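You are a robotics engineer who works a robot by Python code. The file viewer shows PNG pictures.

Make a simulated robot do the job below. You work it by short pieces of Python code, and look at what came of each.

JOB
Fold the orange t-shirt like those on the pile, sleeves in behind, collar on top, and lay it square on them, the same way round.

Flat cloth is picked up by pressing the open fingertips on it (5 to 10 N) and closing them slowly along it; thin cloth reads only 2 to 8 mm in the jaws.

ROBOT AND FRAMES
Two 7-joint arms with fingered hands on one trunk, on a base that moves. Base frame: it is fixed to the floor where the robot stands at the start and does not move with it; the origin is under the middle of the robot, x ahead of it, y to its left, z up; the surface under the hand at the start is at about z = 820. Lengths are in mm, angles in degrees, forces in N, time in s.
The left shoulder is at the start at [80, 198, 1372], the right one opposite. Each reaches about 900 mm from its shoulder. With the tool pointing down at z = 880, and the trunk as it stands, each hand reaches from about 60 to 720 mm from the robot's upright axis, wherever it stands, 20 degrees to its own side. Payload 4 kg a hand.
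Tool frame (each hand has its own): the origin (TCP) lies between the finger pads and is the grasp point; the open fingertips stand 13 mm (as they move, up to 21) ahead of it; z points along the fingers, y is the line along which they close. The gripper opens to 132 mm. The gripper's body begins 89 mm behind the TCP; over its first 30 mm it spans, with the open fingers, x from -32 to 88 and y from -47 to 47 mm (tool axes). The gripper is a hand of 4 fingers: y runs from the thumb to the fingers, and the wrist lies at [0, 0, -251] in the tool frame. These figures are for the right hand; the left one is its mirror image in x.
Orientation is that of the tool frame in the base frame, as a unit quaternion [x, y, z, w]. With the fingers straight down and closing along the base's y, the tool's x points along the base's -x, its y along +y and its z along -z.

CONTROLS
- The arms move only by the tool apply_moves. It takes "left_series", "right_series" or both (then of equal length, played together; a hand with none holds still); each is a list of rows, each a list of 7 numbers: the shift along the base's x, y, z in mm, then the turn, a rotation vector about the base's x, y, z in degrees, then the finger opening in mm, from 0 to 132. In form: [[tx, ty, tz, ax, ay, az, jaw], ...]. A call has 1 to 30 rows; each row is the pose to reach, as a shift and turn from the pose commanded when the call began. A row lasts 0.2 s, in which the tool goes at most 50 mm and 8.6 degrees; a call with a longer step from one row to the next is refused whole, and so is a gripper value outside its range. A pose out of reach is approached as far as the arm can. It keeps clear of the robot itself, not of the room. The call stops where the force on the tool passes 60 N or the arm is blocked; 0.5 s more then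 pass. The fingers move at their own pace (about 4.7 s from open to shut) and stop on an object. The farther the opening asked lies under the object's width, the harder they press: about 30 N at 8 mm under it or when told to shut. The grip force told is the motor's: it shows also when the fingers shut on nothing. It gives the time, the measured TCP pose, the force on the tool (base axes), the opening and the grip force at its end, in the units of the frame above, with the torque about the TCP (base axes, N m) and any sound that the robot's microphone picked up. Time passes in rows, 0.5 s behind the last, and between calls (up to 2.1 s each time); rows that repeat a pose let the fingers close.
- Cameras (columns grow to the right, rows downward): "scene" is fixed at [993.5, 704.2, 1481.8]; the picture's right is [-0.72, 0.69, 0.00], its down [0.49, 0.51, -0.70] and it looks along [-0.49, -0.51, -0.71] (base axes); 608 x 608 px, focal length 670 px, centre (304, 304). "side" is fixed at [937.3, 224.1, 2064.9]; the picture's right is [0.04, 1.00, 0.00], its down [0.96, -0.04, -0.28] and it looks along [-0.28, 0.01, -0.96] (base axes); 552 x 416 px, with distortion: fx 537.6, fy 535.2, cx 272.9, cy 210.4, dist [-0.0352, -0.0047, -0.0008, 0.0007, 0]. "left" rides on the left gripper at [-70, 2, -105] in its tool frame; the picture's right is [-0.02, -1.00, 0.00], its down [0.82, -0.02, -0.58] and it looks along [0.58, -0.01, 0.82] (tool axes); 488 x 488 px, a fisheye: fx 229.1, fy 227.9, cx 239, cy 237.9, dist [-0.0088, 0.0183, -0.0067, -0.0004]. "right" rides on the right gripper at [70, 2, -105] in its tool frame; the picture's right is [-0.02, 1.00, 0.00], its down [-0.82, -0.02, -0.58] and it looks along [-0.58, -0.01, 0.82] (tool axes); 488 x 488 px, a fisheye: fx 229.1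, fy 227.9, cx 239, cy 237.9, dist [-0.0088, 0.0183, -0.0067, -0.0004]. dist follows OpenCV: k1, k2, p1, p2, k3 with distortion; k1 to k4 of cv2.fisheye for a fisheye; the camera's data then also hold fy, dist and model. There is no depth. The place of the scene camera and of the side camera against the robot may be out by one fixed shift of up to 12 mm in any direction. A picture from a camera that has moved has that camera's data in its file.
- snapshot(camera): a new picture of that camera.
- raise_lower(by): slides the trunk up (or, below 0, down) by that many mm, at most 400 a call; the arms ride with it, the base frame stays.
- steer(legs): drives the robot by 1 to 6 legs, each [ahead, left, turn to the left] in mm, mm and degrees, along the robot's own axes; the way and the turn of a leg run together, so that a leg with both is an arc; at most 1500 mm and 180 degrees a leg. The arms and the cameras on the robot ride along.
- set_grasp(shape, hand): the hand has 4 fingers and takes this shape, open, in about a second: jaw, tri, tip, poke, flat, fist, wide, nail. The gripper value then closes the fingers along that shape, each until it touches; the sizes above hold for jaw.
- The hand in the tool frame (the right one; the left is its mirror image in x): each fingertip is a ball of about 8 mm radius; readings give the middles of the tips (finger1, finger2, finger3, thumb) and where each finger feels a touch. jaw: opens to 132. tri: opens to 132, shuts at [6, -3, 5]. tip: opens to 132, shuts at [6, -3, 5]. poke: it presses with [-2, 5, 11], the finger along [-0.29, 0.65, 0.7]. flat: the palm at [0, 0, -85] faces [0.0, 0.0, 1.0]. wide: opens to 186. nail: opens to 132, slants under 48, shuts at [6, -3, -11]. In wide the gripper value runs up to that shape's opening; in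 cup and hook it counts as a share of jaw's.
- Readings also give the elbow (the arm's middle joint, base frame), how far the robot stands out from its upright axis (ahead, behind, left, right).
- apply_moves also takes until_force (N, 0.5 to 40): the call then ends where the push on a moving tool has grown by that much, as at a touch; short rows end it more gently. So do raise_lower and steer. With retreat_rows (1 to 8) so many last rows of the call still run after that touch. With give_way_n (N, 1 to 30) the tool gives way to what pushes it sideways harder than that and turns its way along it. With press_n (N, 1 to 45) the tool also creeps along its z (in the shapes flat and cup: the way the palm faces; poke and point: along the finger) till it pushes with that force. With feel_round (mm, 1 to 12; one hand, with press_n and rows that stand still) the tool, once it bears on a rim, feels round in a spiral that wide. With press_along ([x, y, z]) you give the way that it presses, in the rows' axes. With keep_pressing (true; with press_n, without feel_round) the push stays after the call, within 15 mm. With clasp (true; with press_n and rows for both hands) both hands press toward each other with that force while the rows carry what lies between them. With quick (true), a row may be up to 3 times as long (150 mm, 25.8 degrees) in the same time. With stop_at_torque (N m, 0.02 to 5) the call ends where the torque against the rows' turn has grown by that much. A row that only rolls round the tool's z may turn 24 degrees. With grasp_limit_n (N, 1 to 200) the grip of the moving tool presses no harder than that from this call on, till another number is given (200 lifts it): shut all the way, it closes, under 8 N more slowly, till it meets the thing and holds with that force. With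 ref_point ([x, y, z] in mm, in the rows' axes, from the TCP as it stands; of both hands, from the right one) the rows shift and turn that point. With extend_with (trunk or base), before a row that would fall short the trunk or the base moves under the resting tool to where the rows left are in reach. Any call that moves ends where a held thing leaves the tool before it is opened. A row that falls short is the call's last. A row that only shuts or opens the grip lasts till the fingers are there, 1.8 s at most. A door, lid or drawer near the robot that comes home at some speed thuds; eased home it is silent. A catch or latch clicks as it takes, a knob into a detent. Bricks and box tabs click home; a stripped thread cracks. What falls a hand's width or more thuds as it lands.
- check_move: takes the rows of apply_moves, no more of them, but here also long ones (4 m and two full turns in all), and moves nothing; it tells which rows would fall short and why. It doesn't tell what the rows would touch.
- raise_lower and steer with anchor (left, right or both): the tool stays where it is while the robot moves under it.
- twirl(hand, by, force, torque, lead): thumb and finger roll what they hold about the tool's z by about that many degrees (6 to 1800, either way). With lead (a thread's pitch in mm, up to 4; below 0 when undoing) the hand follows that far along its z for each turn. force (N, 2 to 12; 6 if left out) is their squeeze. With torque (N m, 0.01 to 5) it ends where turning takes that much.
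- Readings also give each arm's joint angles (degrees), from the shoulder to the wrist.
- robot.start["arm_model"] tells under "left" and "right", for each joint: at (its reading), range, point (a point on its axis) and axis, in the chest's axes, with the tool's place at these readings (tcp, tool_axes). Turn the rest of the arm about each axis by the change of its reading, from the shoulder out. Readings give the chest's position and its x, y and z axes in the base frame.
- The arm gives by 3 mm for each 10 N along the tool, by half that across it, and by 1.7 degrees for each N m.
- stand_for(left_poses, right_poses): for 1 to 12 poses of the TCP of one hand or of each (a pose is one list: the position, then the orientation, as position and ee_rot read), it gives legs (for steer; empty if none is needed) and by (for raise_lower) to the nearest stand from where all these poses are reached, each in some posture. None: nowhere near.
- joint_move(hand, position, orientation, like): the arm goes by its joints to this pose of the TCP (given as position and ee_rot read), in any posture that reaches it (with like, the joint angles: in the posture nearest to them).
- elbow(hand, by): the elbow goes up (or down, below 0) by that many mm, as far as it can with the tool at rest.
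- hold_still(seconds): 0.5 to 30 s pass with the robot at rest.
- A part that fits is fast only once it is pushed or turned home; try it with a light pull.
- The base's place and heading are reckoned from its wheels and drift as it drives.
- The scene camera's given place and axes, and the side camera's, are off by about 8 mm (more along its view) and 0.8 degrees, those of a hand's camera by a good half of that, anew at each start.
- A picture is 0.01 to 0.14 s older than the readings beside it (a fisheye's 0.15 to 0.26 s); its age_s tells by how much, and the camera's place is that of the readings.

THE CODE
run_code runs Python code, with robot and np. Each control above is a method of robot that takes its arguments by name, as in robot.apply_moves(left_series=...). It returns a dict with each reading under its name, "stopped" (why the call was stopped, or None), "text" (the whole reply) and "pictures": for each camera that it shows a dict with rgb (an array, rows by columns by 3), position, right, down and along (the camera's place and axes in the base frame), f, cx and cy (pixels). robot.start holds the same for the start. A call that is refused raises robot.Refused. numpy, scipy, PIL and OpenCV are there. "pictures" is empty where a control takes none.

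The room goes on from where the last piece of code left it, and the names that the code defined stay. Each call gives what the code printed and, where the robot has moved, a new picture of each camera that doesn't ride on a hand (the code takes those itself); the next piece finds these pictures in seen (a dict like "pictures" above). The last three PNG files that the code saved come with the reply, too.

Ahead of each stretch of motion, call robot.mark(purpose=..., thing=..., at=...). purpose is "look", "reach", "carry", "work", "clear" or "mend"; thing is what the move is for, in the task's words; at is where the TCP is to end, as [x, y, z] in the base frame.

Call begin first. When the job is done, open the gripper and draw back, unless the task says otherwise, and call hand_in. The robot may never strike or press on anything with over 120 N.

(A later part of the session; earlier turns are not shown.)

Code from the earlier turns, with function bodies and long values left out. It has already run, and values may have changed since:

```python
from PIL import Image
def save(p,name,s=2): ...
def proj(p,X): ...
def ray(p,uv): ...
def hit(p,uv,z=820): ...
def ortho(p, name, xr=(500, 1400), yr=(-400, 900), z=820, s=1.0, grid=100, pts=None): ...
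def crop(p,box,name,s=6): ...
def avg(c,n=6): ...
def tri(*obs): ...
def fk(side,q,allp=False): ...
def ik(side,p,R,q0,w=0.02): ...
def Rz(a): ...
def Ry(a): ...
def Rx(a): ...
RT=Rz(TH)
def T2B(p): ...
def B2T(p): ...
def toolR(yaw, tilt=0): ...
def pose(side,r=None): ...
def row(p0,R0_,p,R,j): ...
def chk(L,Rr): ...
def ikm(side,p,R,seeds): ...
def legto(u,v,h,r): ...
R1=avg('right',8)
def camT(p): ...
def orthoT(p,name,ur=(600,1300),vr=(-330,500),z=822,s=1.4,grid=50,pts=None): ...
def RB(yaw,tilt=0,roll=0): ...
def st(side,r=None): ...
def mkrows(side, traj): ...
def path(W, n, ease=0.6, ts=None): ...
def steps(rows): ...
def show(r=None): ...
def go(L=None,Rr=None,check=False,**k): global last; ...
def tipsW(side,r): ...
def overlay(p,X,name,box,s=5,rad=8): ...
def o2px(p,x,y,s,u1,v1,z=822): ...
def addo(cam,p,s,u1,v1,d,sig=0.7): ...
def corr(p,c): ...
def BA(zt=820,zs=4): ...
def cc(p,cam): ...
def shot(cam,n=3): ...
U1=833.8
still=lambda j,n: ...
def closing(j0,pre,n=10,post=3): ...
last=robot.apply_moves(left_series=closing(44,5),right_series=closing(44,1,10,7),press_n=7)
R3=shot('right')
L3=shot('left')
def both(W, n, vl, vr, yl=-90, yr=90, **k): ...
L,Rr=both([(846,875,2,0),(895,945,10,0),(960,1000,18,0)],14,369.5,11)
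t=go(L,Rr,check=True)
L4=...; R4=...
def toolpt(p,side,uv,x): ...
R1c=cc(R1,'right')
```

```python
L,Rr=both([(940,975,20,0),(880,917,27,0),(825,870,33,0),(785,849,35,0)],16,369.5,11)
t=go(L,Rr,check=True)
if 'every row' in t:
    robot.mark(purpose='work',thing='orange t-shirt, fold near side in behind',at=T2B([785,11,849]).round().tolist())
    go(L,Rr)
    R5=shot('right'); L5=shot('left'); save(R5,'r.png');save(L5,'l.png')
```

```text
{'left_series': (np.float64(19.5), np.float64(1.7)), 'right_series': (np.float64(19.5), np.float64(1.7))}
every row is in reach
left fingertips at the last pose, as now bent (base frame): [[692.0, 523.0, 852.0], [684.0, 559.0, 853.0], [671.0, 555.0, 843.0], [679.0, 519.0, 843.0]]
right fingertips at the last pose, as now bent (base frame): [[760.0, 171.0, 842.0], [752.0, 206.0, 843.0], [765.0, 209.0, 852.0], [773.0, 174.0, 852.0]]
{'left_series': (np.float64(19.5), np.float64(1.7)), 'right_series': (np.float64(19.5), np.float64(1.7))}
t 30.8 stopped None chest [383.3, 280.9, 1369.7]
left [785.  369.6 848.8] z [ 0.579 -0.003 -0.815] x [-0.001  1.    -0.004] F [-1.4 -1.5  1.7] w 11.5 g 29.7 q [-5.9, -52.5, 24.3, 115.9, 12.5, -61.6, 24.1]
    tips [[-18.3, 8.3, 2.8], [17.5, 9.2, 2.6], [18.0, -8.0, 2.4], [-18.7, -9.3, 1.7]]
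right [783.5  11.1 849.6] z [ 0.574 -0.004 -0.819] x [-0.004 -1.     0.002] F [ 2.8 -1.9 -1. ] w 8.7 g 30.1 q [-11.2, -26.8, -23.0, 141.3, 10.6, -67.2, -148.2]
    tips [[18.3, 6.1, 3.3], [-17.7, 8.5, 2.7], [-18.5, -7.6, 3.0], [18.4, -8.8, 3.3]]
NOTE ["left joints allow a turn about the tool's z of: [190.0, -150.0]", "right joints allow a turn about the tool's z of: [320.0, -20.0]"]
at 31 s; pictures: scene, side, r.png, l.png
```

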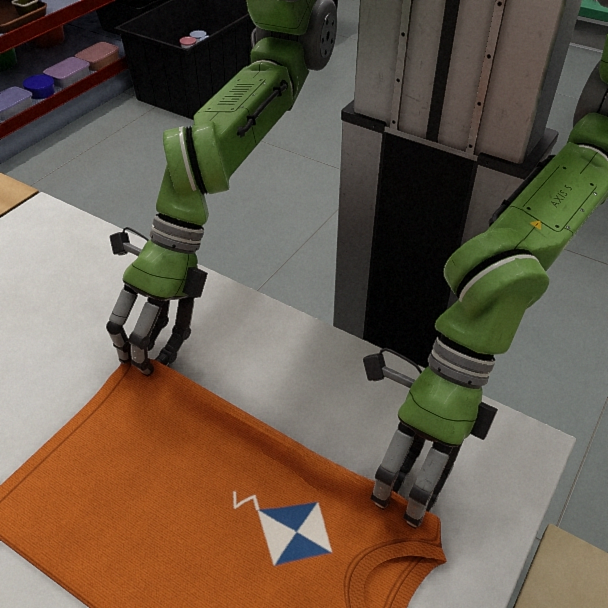

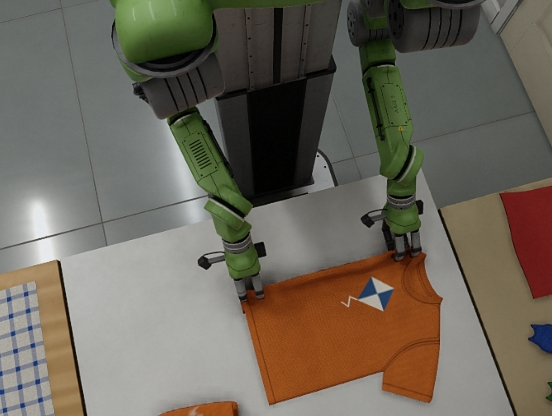

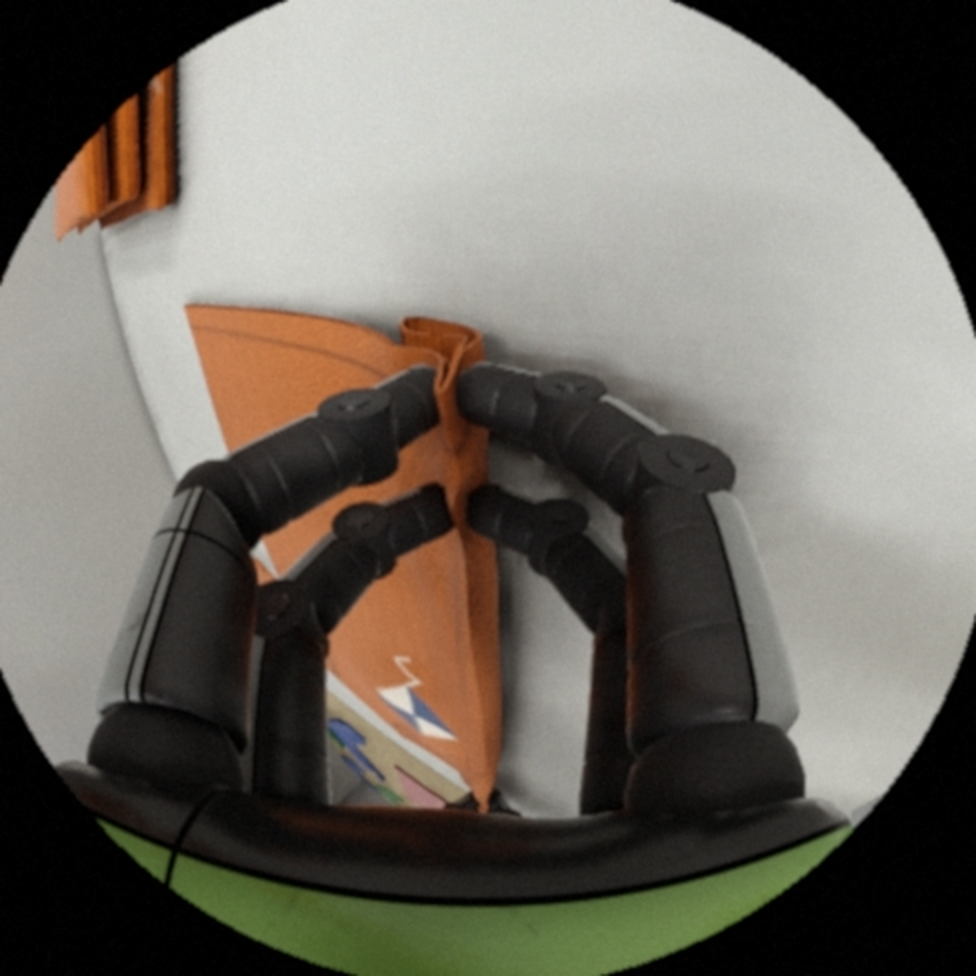

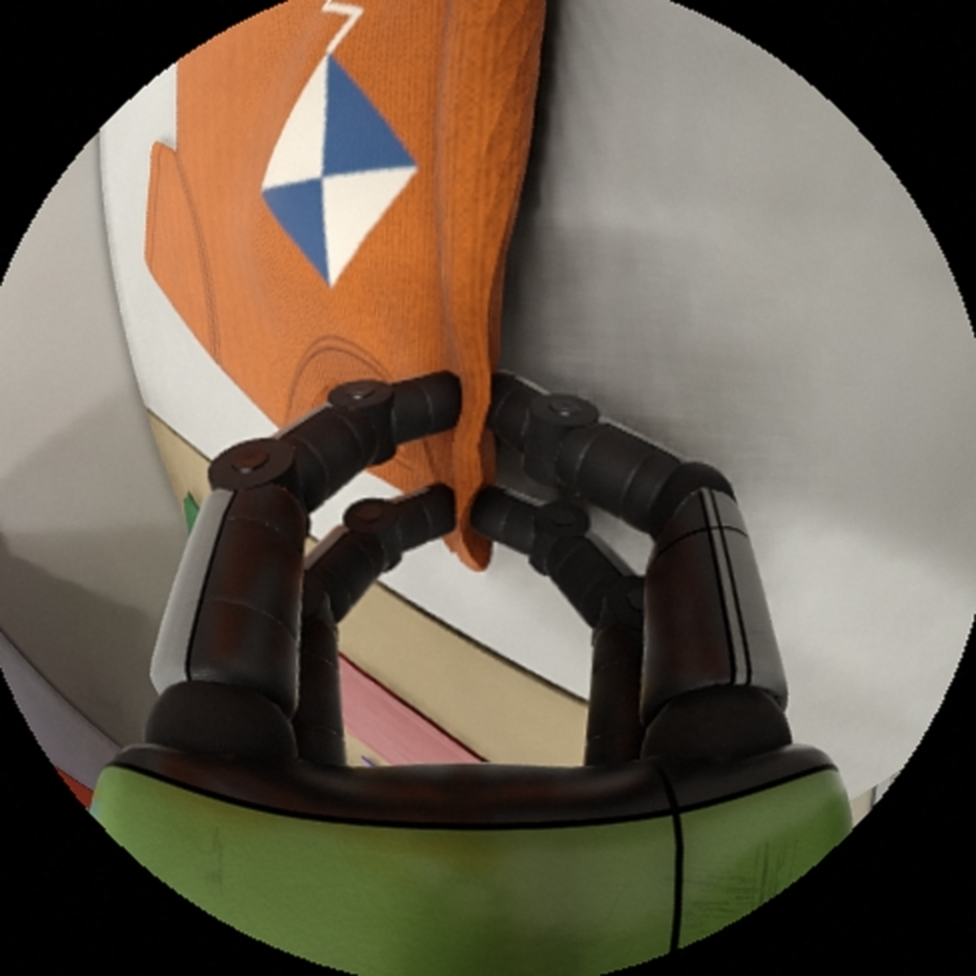

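```python
S5=shot('side'); C5=shot('scene')
crop(R5,(160,130,280,230),'a.png',9)
orthoT(S5,'b.png',ur=(700,1150),vr=(-80,480),z=826,s=2);
crop(C5,(60,320,470,608),'c.png',3)
```

```text
at 31 s; pictures: a.png, b.png, c.png
```

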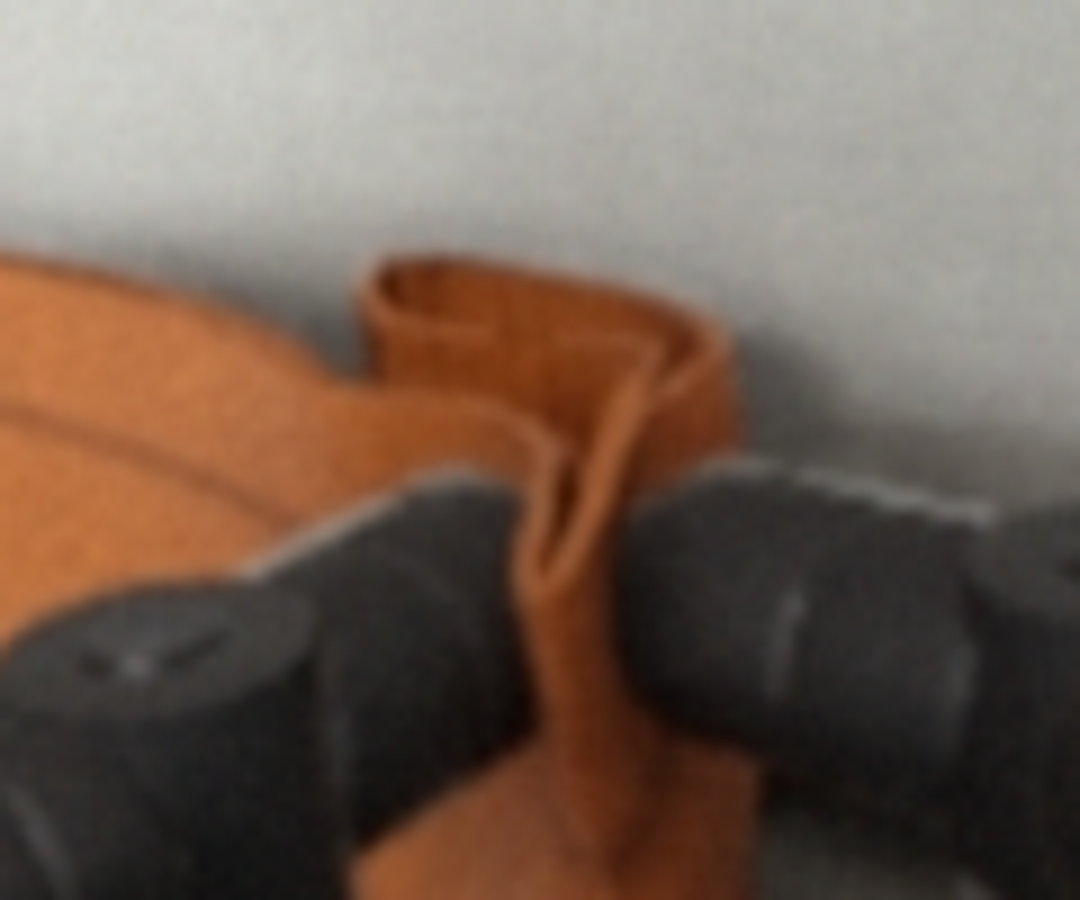

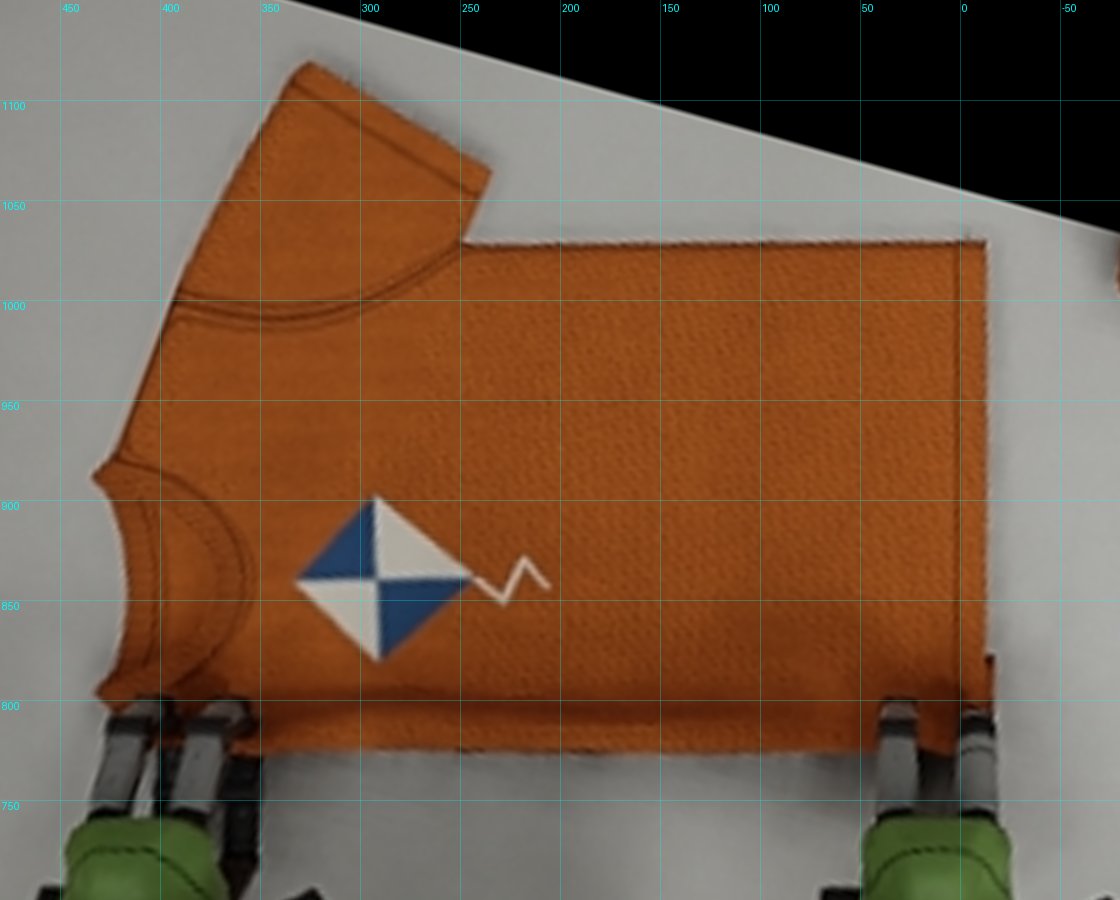

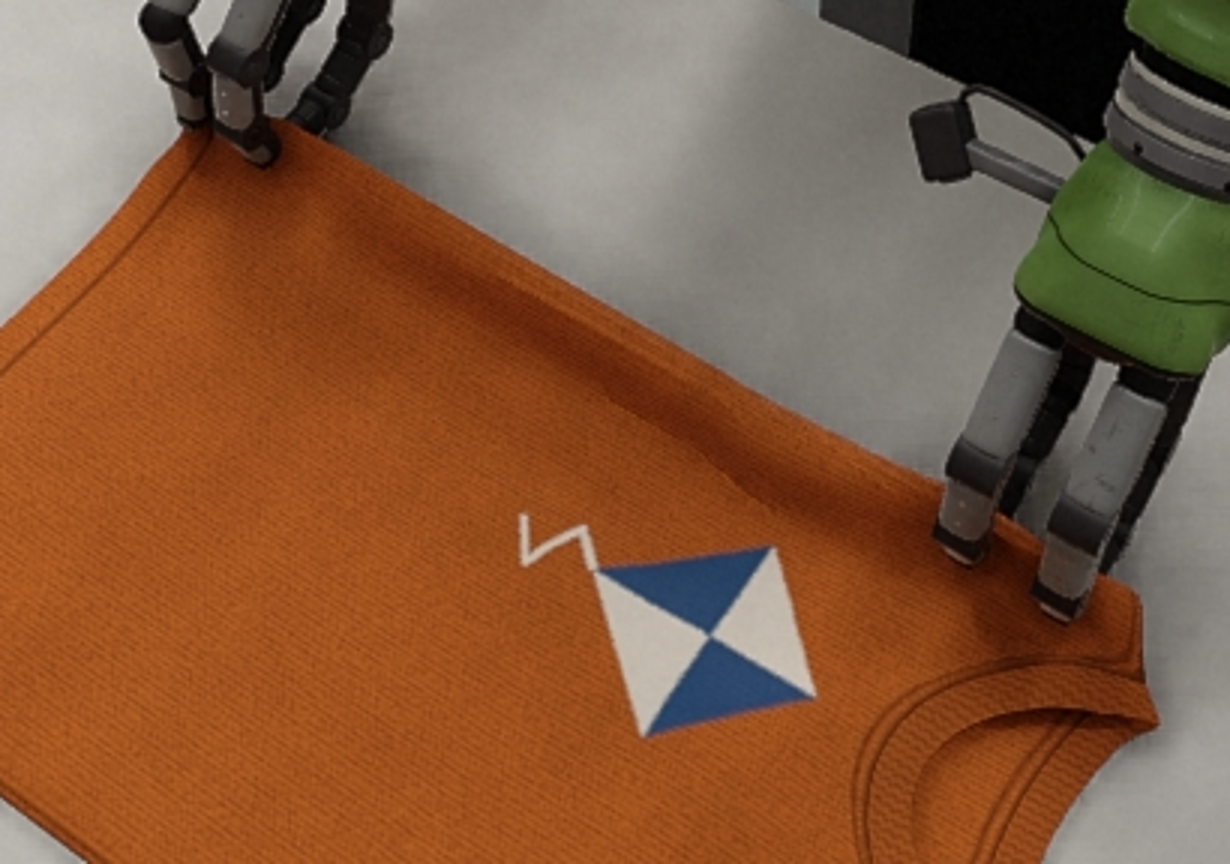

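```python
L,Rr=both([(784,850,35,22),(772,853,35,34),(752,866,33,44),(752,892,26,44)],11,369.5,11,ts=[0,.35,.55,.8,1],j0=12,ease=0)
L2_,Rr2=[path([[752,v,892,y,26,44],[800,v,915,y,17,44],[900,v,905,y,4,44],[949,v2,868,y,0,44]],11,ease=0.3) for v,v2,y in ((369.5,371,-90),(11,15,90))]
t=go(L+L2_,Rr+Rr2,check=True)
if 'every row' in t:
    robot.mark(purpose='clear',thing='orange t-shirt',at=T2B([752,11,892]).round().tolist())
    go(L,Rr)
    robot.mark(purpose='reach',thing='orange t-shirt, far side fold line',at=T2B([949,15,836]).round().tolist())
    S6=shot('side'); orthoT(S6,'b.png',ur=(700,1150),vr=(-80,480),z=826,s=2)
    R6=shot('right'); save(R6,'r.png')
```

```text
{'left_series': (np.float64(23.7), np.float64(4.0)), 'right_series': (np.float64(23.8), np.float64(4.0))}
every row is in reach
left fingertips at the last pose, as now bent (base frame): [[851.0, 562.0, 866.0], [844.0, 597.0, 865.0], [827.0, 594.0, 866.0], [836.0, 558.0, 866.0]]
right fingertips at the last pose, as now bent (base frame): [[918.0, 212.0, 865.0], [909.0, 247.0, 865.0], [925.0, 251.0, 865.0], [933.0, 216.0, 865.0]]
{'left_series': (np.float64(14.0), np.float64(4.0)), 'right_series': (np.float64(14.0), np.float64(4.0))}
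t 34.0 stopped None chest [383.1, 280.7, 1372.4]
left [752.4 369.2 892.6] z [ 0.437  0.    -0.899] x [0.002 1.    0.001] F [-0.4 -1.3  0.5] w 42.8 g 0.0 q [-6.3, -49.3, 18.9, 130.6, 23.1, -88.7, 32.5]
    tips [[-17.8, 28.6, 5.5], [17.9, 30.1, 5.5], [17.0, -29.3, 6.1], [-18.2, -30.1, 5.3]]
right [752.3  10.4 891.8] z [ 0.44   0.003 -0.898] x [ 0.    -1.    -0.003] F [-0.4 -1.1 -3.2] w 42.3 g 0.0 q [-10.0, -30.7, -13.9, 147.8, 23.4, -92.5, -142.6]
    tips [[17.6, 30.2, 5.9], [-17.3, 30.0, 4.8], [-18.4, -30.2, 5.5], [18.5, -30.2, 5.8]]
NOTE ["left joints allow a turn about the tool's z of: [200.0, -140.0]", "right joints allow a turn about the tool's z of: [310.0, -30.0]"]
at 34 s; pictures: scene, side, b.png, r.png
```

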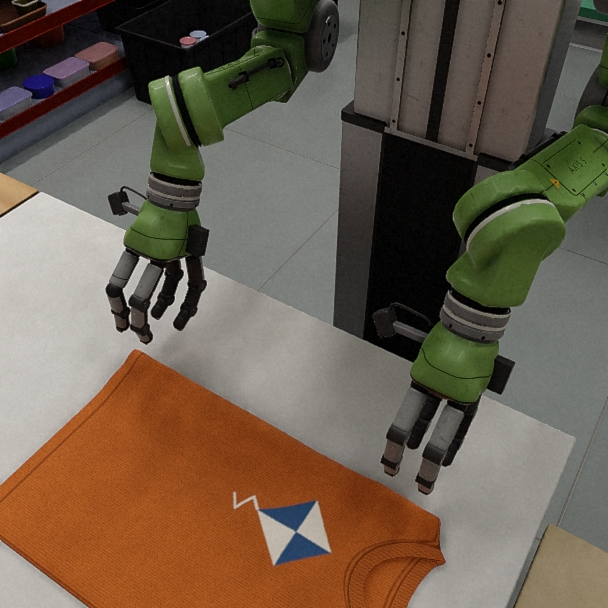

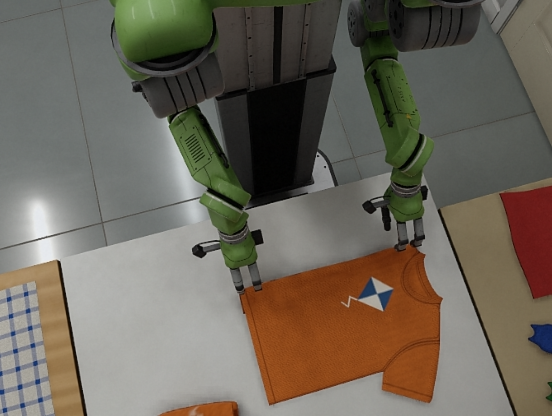

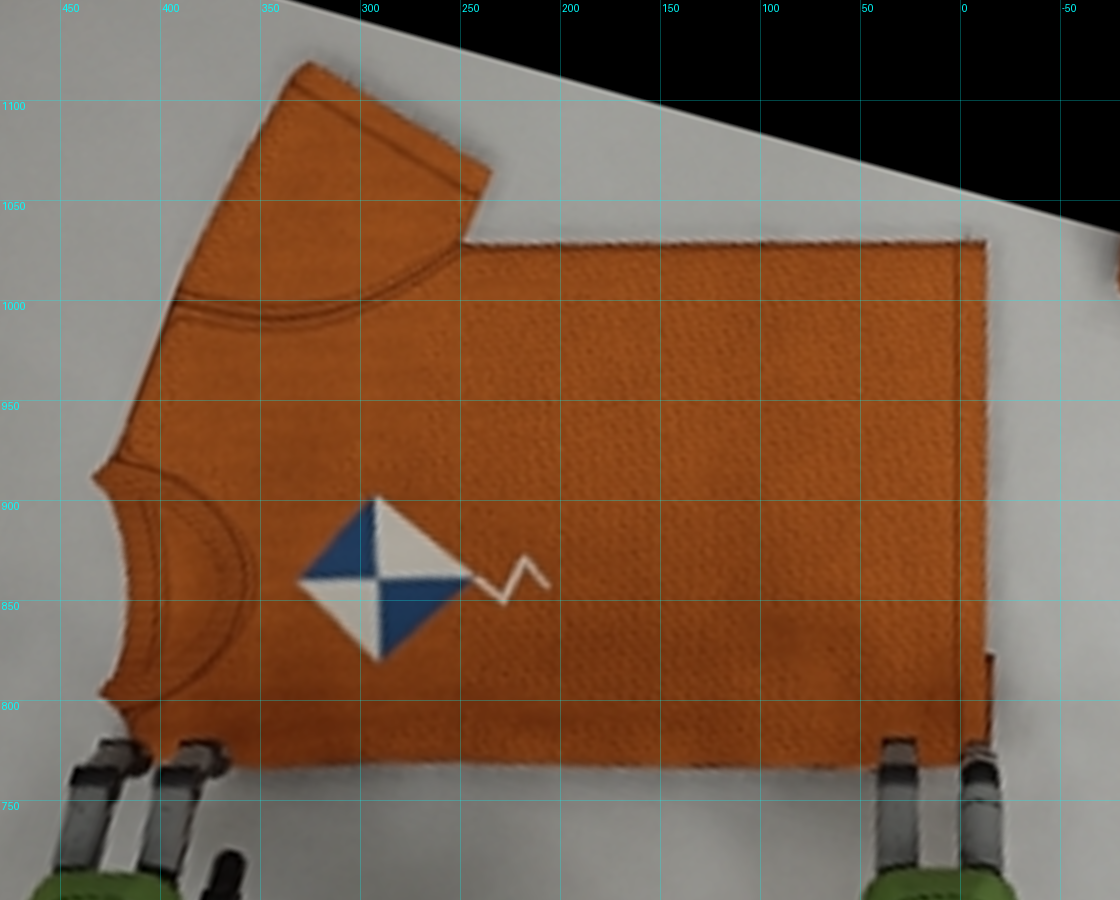

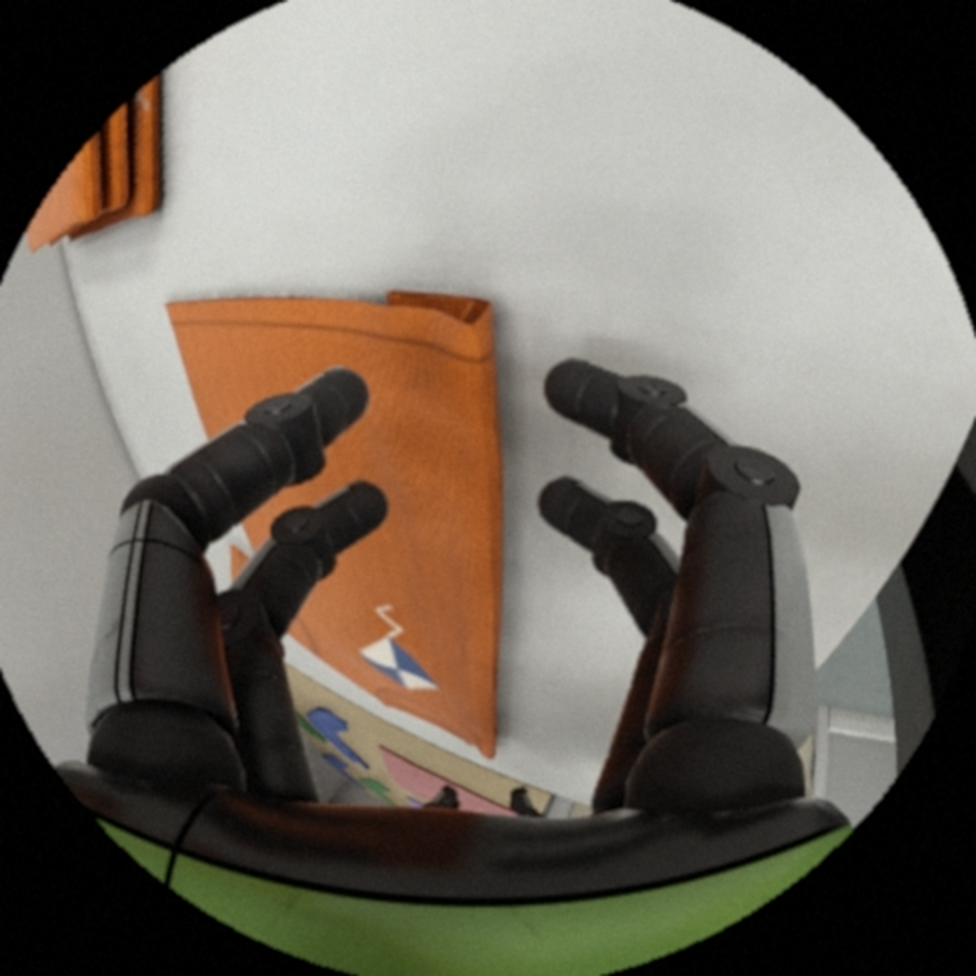

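```python
print('L3 kite',B2T(hit(L3,[(212/2,190/2),(105/2,220/2),(725/2,47/2)],825)).round(1))
print('R3 hem corner',B2T(hit(R3,[(639/2,343/2)],825)).round(1))
print('L5 kite',B2T(hit(L5,[(323/2,177/2),(262/2,190/2),(417/2,167/2)],830)).round(1))
print('R6',B2T(hit(R6,[(166/2,302/2),(388/2,293/2),(494/2,303/2)],826)).round(1))
crop(R3,(180,150,280,260),'a.png',9);crop(R6,(180,130,270,200),'b.png',10);crop(R4,(190,120,290,230),'c.png',9)
```

```text
L3 kite [[901.6 290.9 825. ]
 [941.2 291.3 825. ]
 [774.4 247.  825. ]]
R3 hem corner [[785.8 -17.  825. ]]
L5 kite [[864.2 290.  830. ]
 [907.4 290.7 830. ]
 [819.7 290.3 830. ]]
R6 [[1019.6  -13.6  826. ]
 [ 819.1  -15.3  826. ]
 [ 771.   -14.   826. ]]
at 34 s; pictures: a.png, b.png, c.png
```

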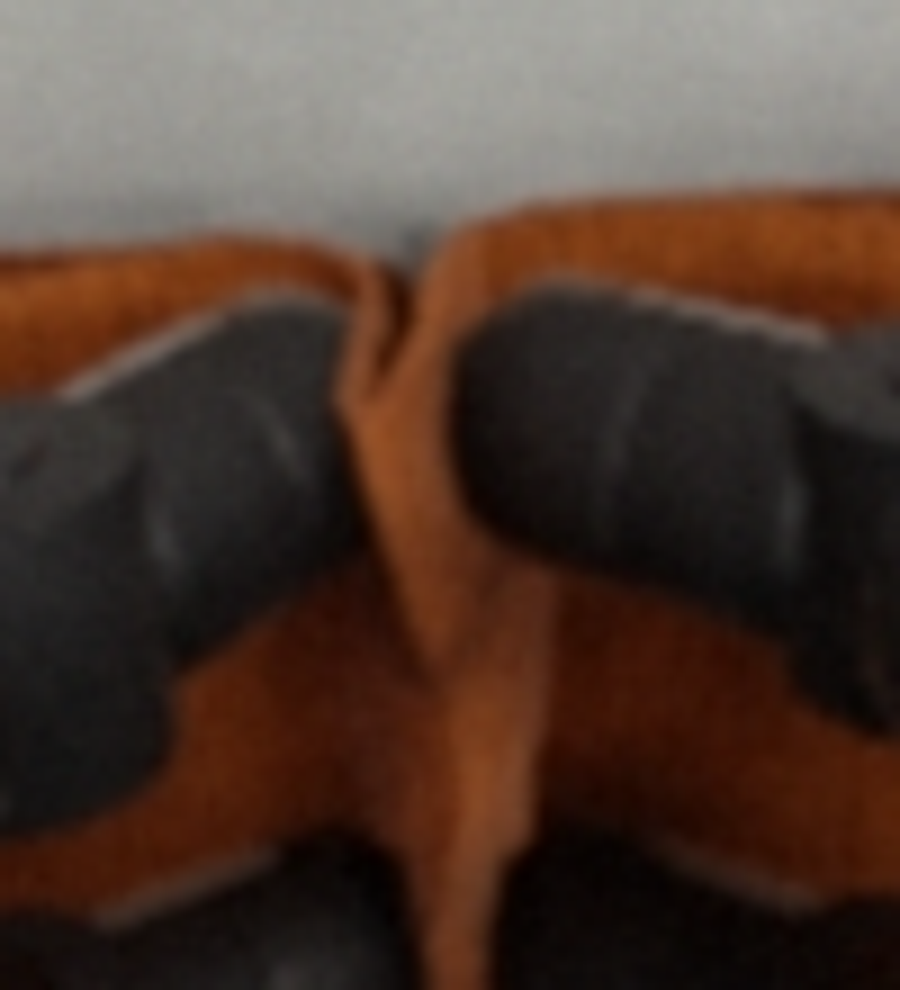

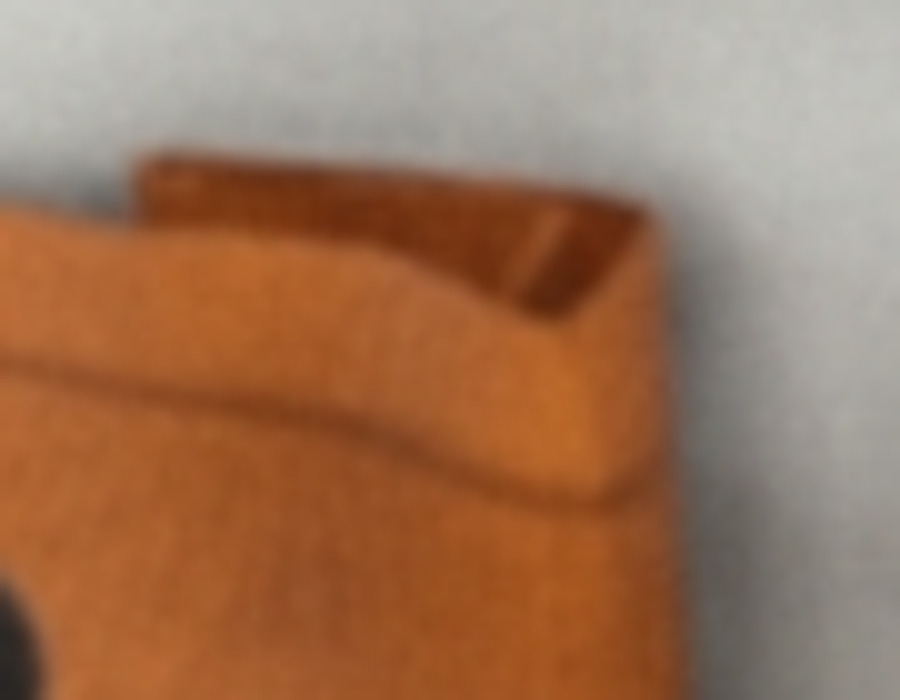

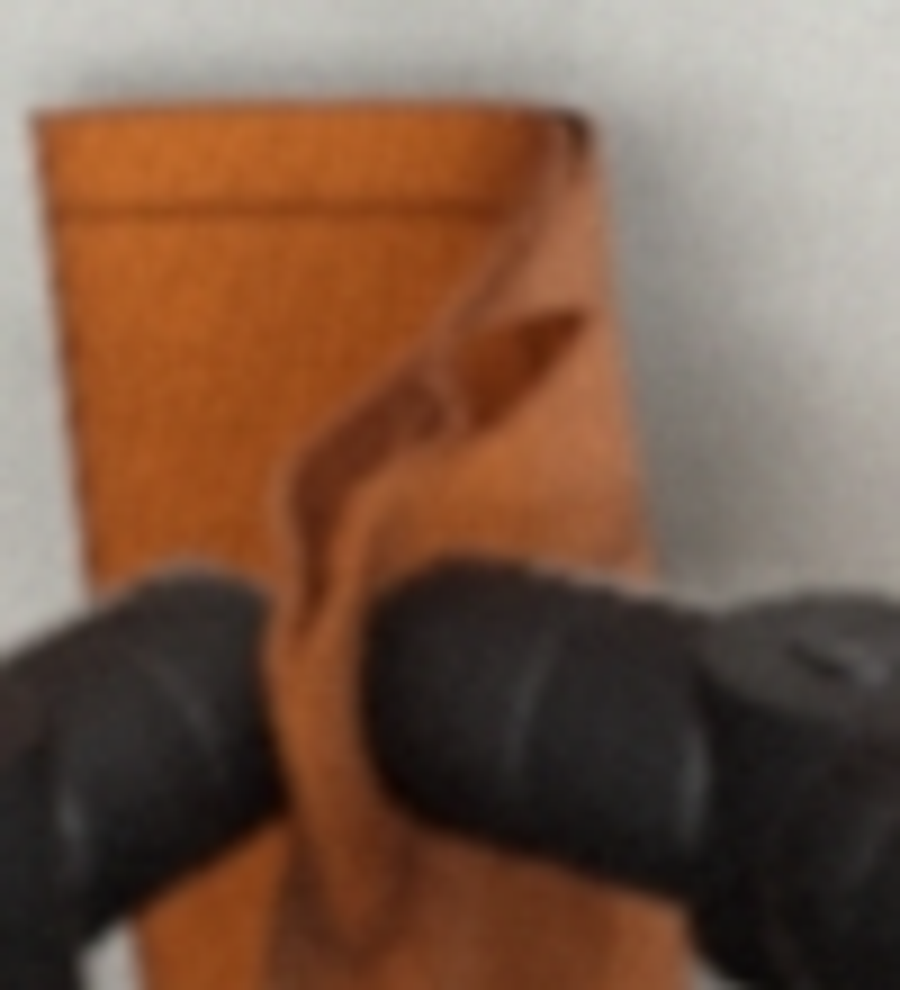

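```python
pl,_=st('left'); pr,_=st('right')
U2=942
L,Rr=[path([[*p,y,26,44],[805,v,905,y,16,44],[905,v2,888,y,3,44],[U2,v2,846,y,0,44]],12,ease=0.6) for p,v,v2,y in ((pl,370,373,-90),(pr,12,16,90))]
t=go(L,Rr,check=True)
if 'every row' in t:
    robot.mark(purpose='reach',thing='orange t-shirt, far side fold line',at=T2B([U2,16,836]).round().tolist())
    go(L,Rr)
    R7=shot('right'); L7=shot('left')
    orthoT(R7,'b.png',ur=(720,1140),vr=(-80,460),z=826,s=2,pts=B2T(tipsW('right',last)));orthoT(L7,'c.png',ur=(720,1140),vr=(180,500),z=826,s=2,pts=B2T(tipsW('left',last)));
```

```text
{'left_series': (np.float64(24.9), np.float64(3.4)), 'right_series': (np.float64(25.0), np.float64(3.4))}
every row is in reach
left fingertips at the last pose, as now bent (base frame): [[864.0, 568.0, 840.0], [857.0, 603.0, 840.0], [798.0, 589.0, 840.0], [808.0, 553.0, 841.0]]
right fingertips at the last pose, as now bent (base frame): [[888.0, 207.0, 840.0], [880.0, 242.0, 841.0], [939.0, 256.0, 840.0], [947.0, 220.0, 840.0]]
{'left_series': (np.float64(24.9), np.float64(3.4)), 'right_series': (np.float64(25.0), np.float64(3.4))}
t 37.3 stopped None chest [386.9, 281.8, 1374.9]
left [942.5 373.5 845.2] z [-0.005  0.003 -1.   ] x [-0.001  1.     0.003] F [-0.3 -0.   0.8] w 42.8 g 0.0 q [-1.3, 2.6, 24.7, 73.9, 44.5, -126.4, 46.2]
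    tips [[-17.8, 28.6, 5.5], [17.9, 30.1, 5.5], [17.0, -29.3, 6.1], [-19.1, -29.8, 4.6]]
right [943.6  16.2 845.6] z [ 0.  0. -1.] x [ 0.001 -1.     0.   ] F [0.6 1.6 0. ] w 42.3 g 0.1 q [-3.9, 20.2, -11.1, 95.3, 48.0, -131.4, -128.3]
    tips [[17.6, 30.2, 5.9], [-17.3, 30.0, 4.8], [-18.4, -30.2, 5.5], [18.5, -30.2, 5.8]]
NOTE ["left joints allow a turn about the tool's z of: [220.0, -130.0]", "right joints allow a turn about the tool's z of: [300.0, -40.0]"]
at 37 s; pictures: scene, side, b.png, c.png
```

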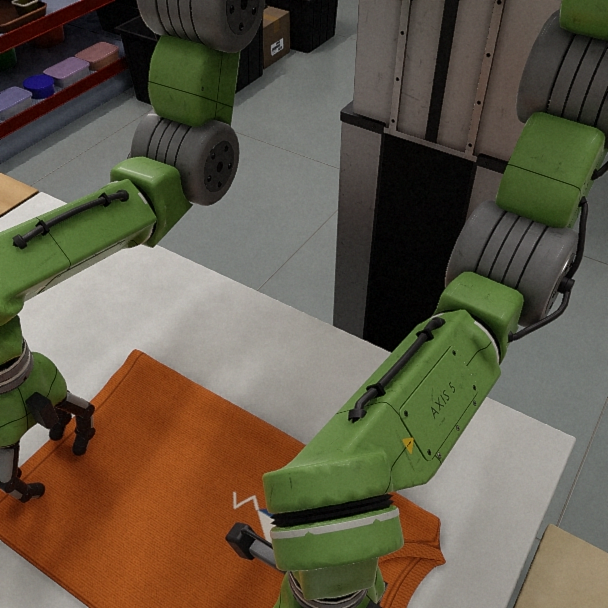

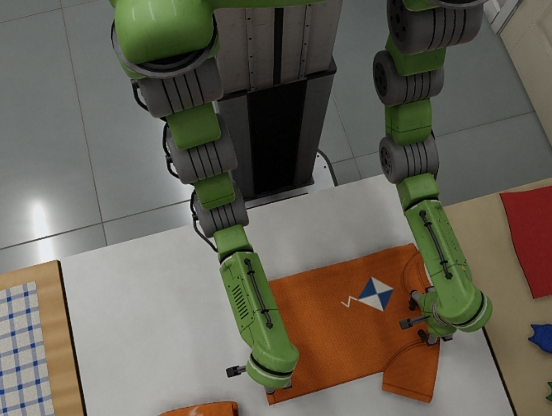

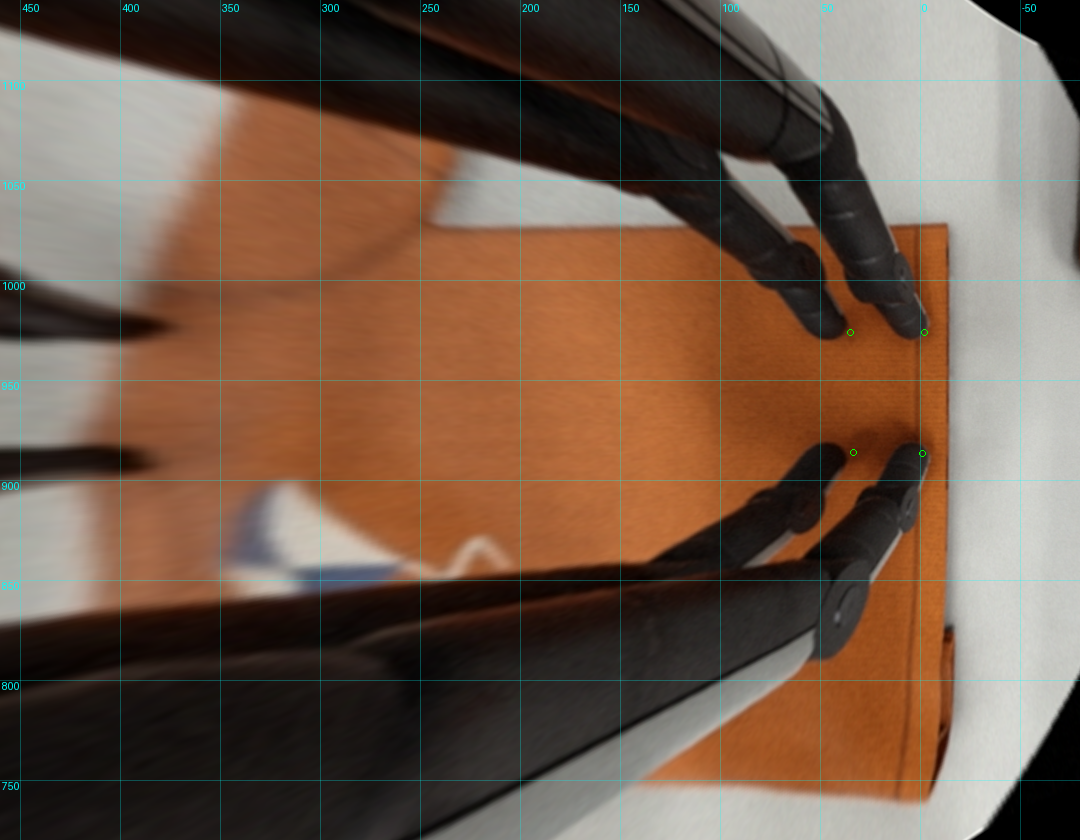

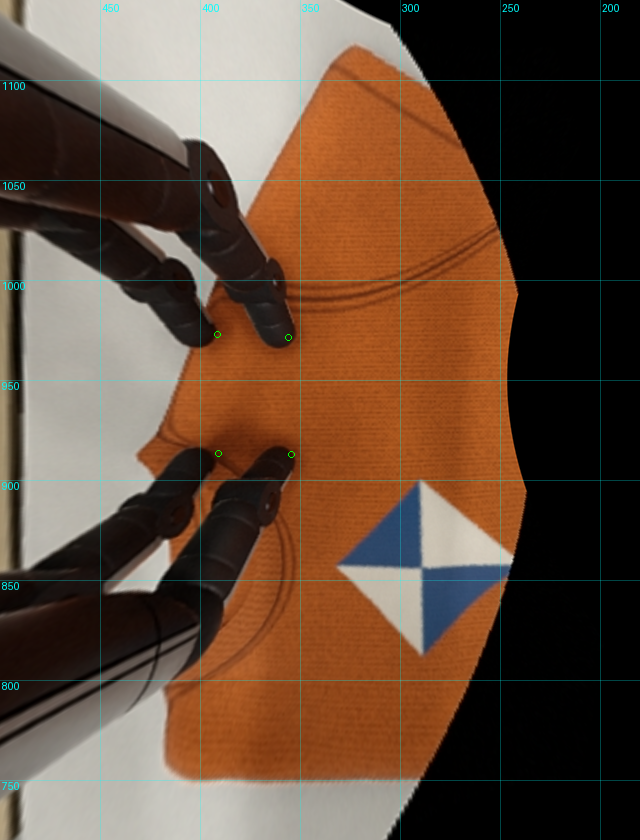

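```python
def closing_shift(j0,pre,d,n=11,post=3,d0=(0,0,0)):
    d=T2B(d); d0=T2B(d0)
    return [[*d0.round(2),0,0,0,j0]]*pre+[[*(d0+d*(i+1)/n).round(2),0,0,0,round(j0*(1-(i+1)/n),1)] for i in range(n)]+[[*(d0+d).round(2),0,0,0,0]]*post
robot.mark(purpose='work',thing='orange t-shirt, pinch the far side fold line',at=T2B([921,16,834]).round().tolist())
last=robot.apply_moves(left_series=closing_shift(44,12,[-20,0,0],d0=[-1,0,0]),right_series=closing_shift(44,12,[-20,0,0],d0=[-1.5,0,0]),press_n=7); show(); print([l for l in last['text'].split('\n') if 'touch' in l or 'mean' in l])
R8=shot('right'); L8=shot('left'); save(R8,'r.png');save(L8,'l.png')
S8=shot('side'); orthoT(S8,'b.png',ur=(700,1150),vr=(-80,480),z=826,s=2);
```

```text
t 42.6 stopped None chest [385.4, 281.5, 1375.0]
left [922.1 373.3 833. ] z [ 0.     0.003 -1.   ] x [-0.002  1.     0.003] F [3.1 0.2 6.9] w 13.4 g 29.7 q [-1.4, -1.3, 24.7, 76.7, 43.3, -124.4, 45.0]
    tips [[-18.1, 6.3, 1.7], [17.2, 7.5, 2.0], [18.3, -7.7, 2.9], [-17.5, -9.4, 2.0]]
right [923.4  16.8 832.6] z [ 0.007  0.001 -1.   ] x [ 0.001 -1.    -0.001] F [2.3 0.9 6.5] w 14.0 g 29.5 q [-4.2, 16.3, -11.0, 97.9, 46.2, -128.8, -129.7]
    tips [[17.8, 6.2, 1.8], [-18.1, 8.0, 1.8], [-18.7, -8.2, 2.3], [18.5, -9.1, 2.2]]
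['left_mean force: [3.07, 0.9, 6.12]', 'right_mean force: [2.69, 1.27, 5.86]']
at 44 s; pictures: scene, side, r.png, l.png, b.png
```

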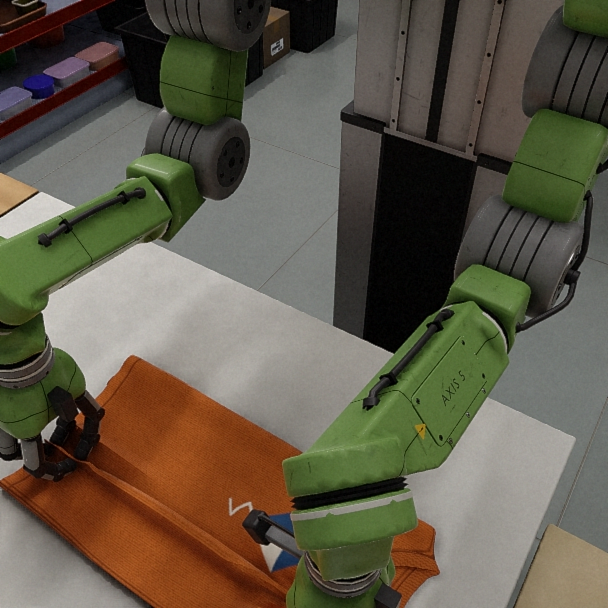

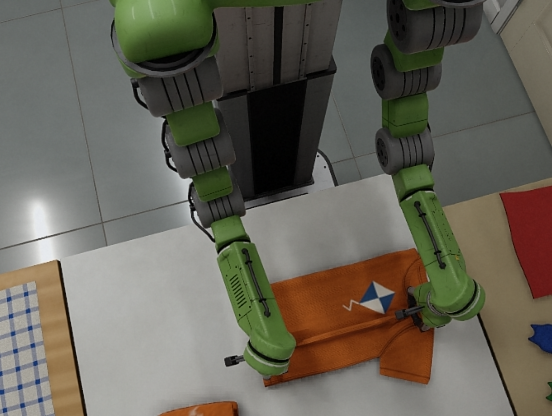

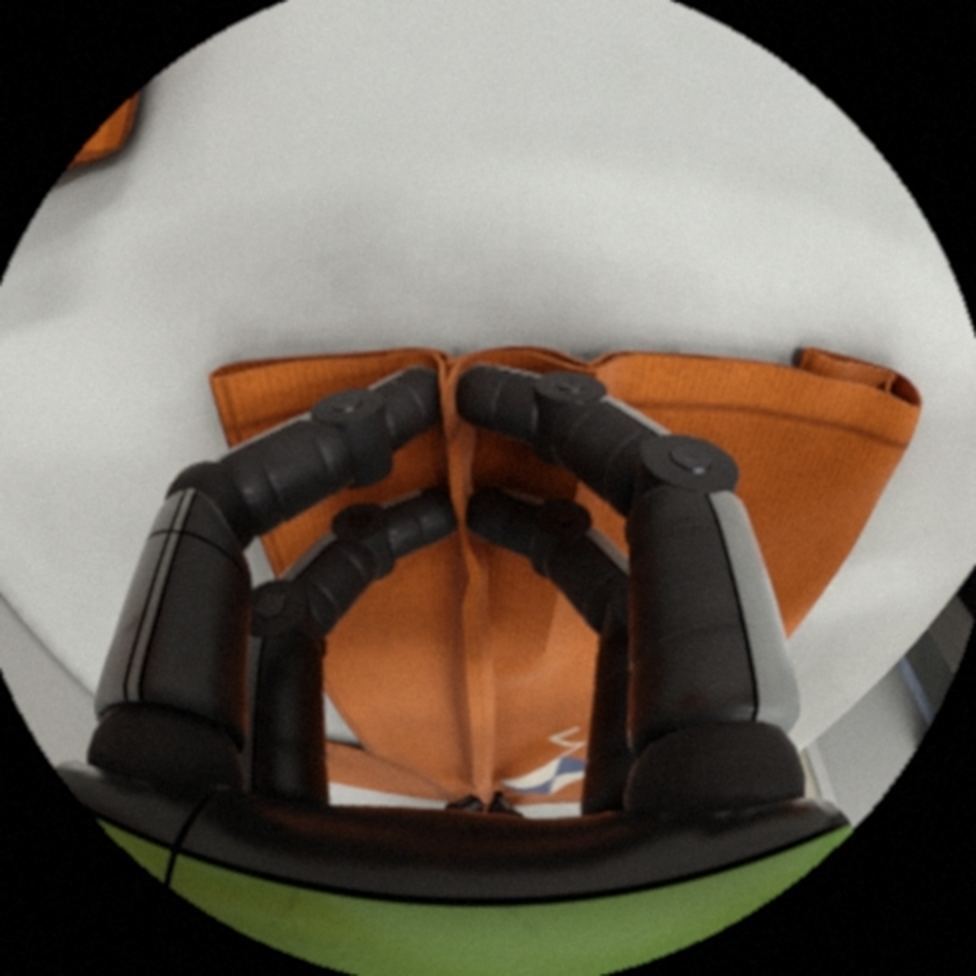

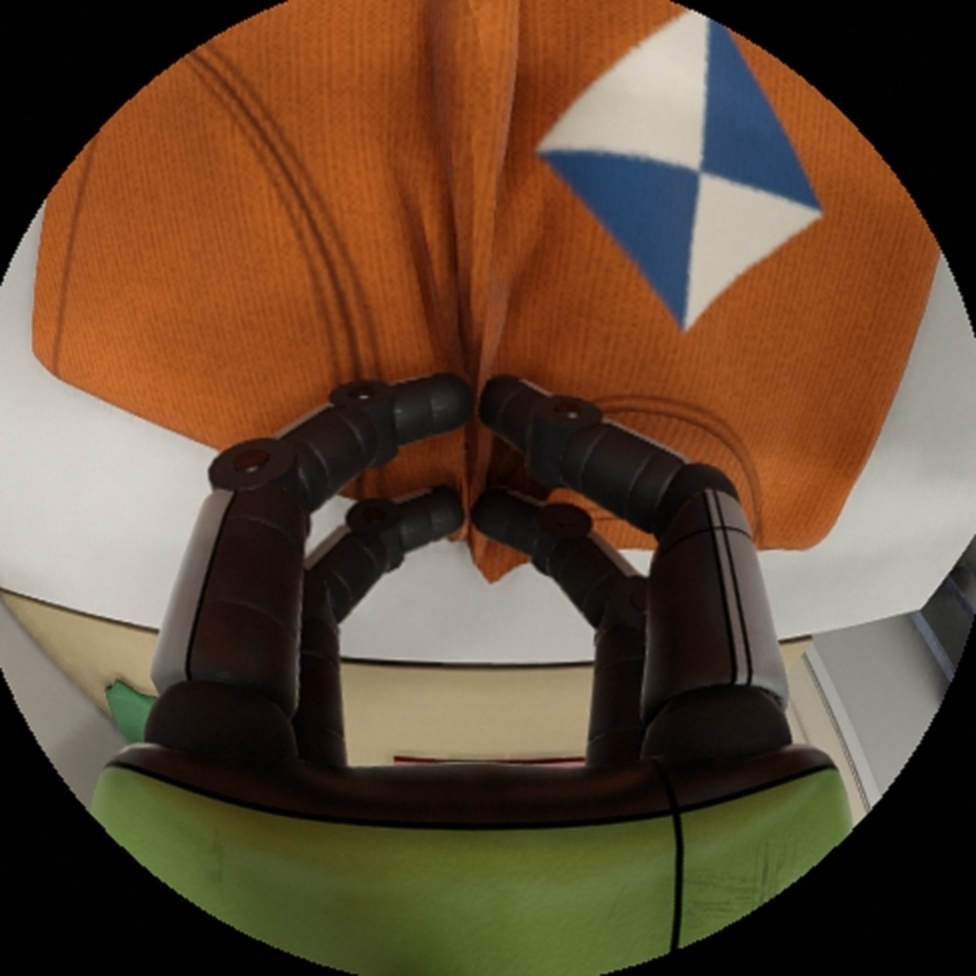

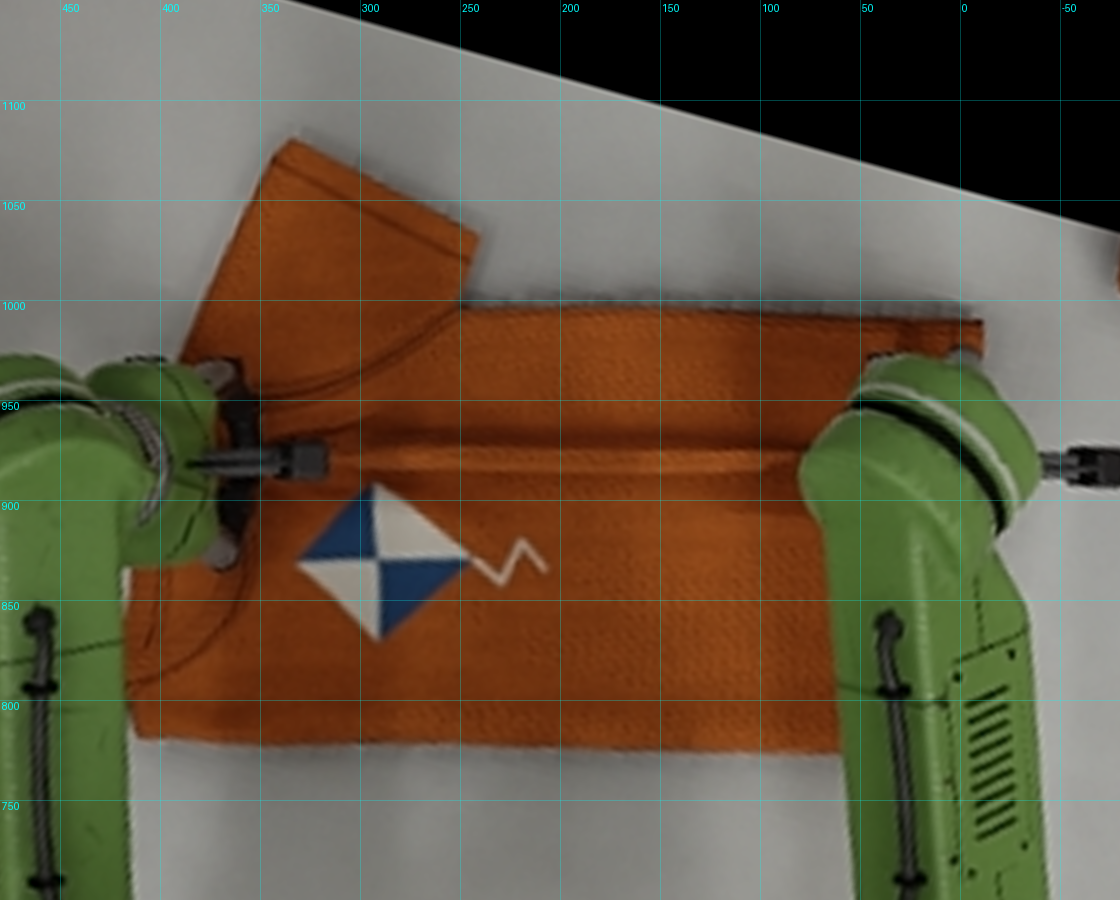

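```python
def cropg(p,box,name,s=8,g=0.6):
    im=Image.fromarray((255*(np.asarray(p['rgb'])/255.)**g).astype(np.uint8)).crop(box); im=im.resize((im.width*s,im.height*s),Image.BICUBIC); im.save(name)
cropg(L8,(180,150,300,300),'a.png',7);cropg(R8,(170,160,320,280),'b.png',7);cropg(L3,(180,150,300,300),'c.png',7)
```

```text
at 44 s; pictures: a.png, b.png, c.png
```

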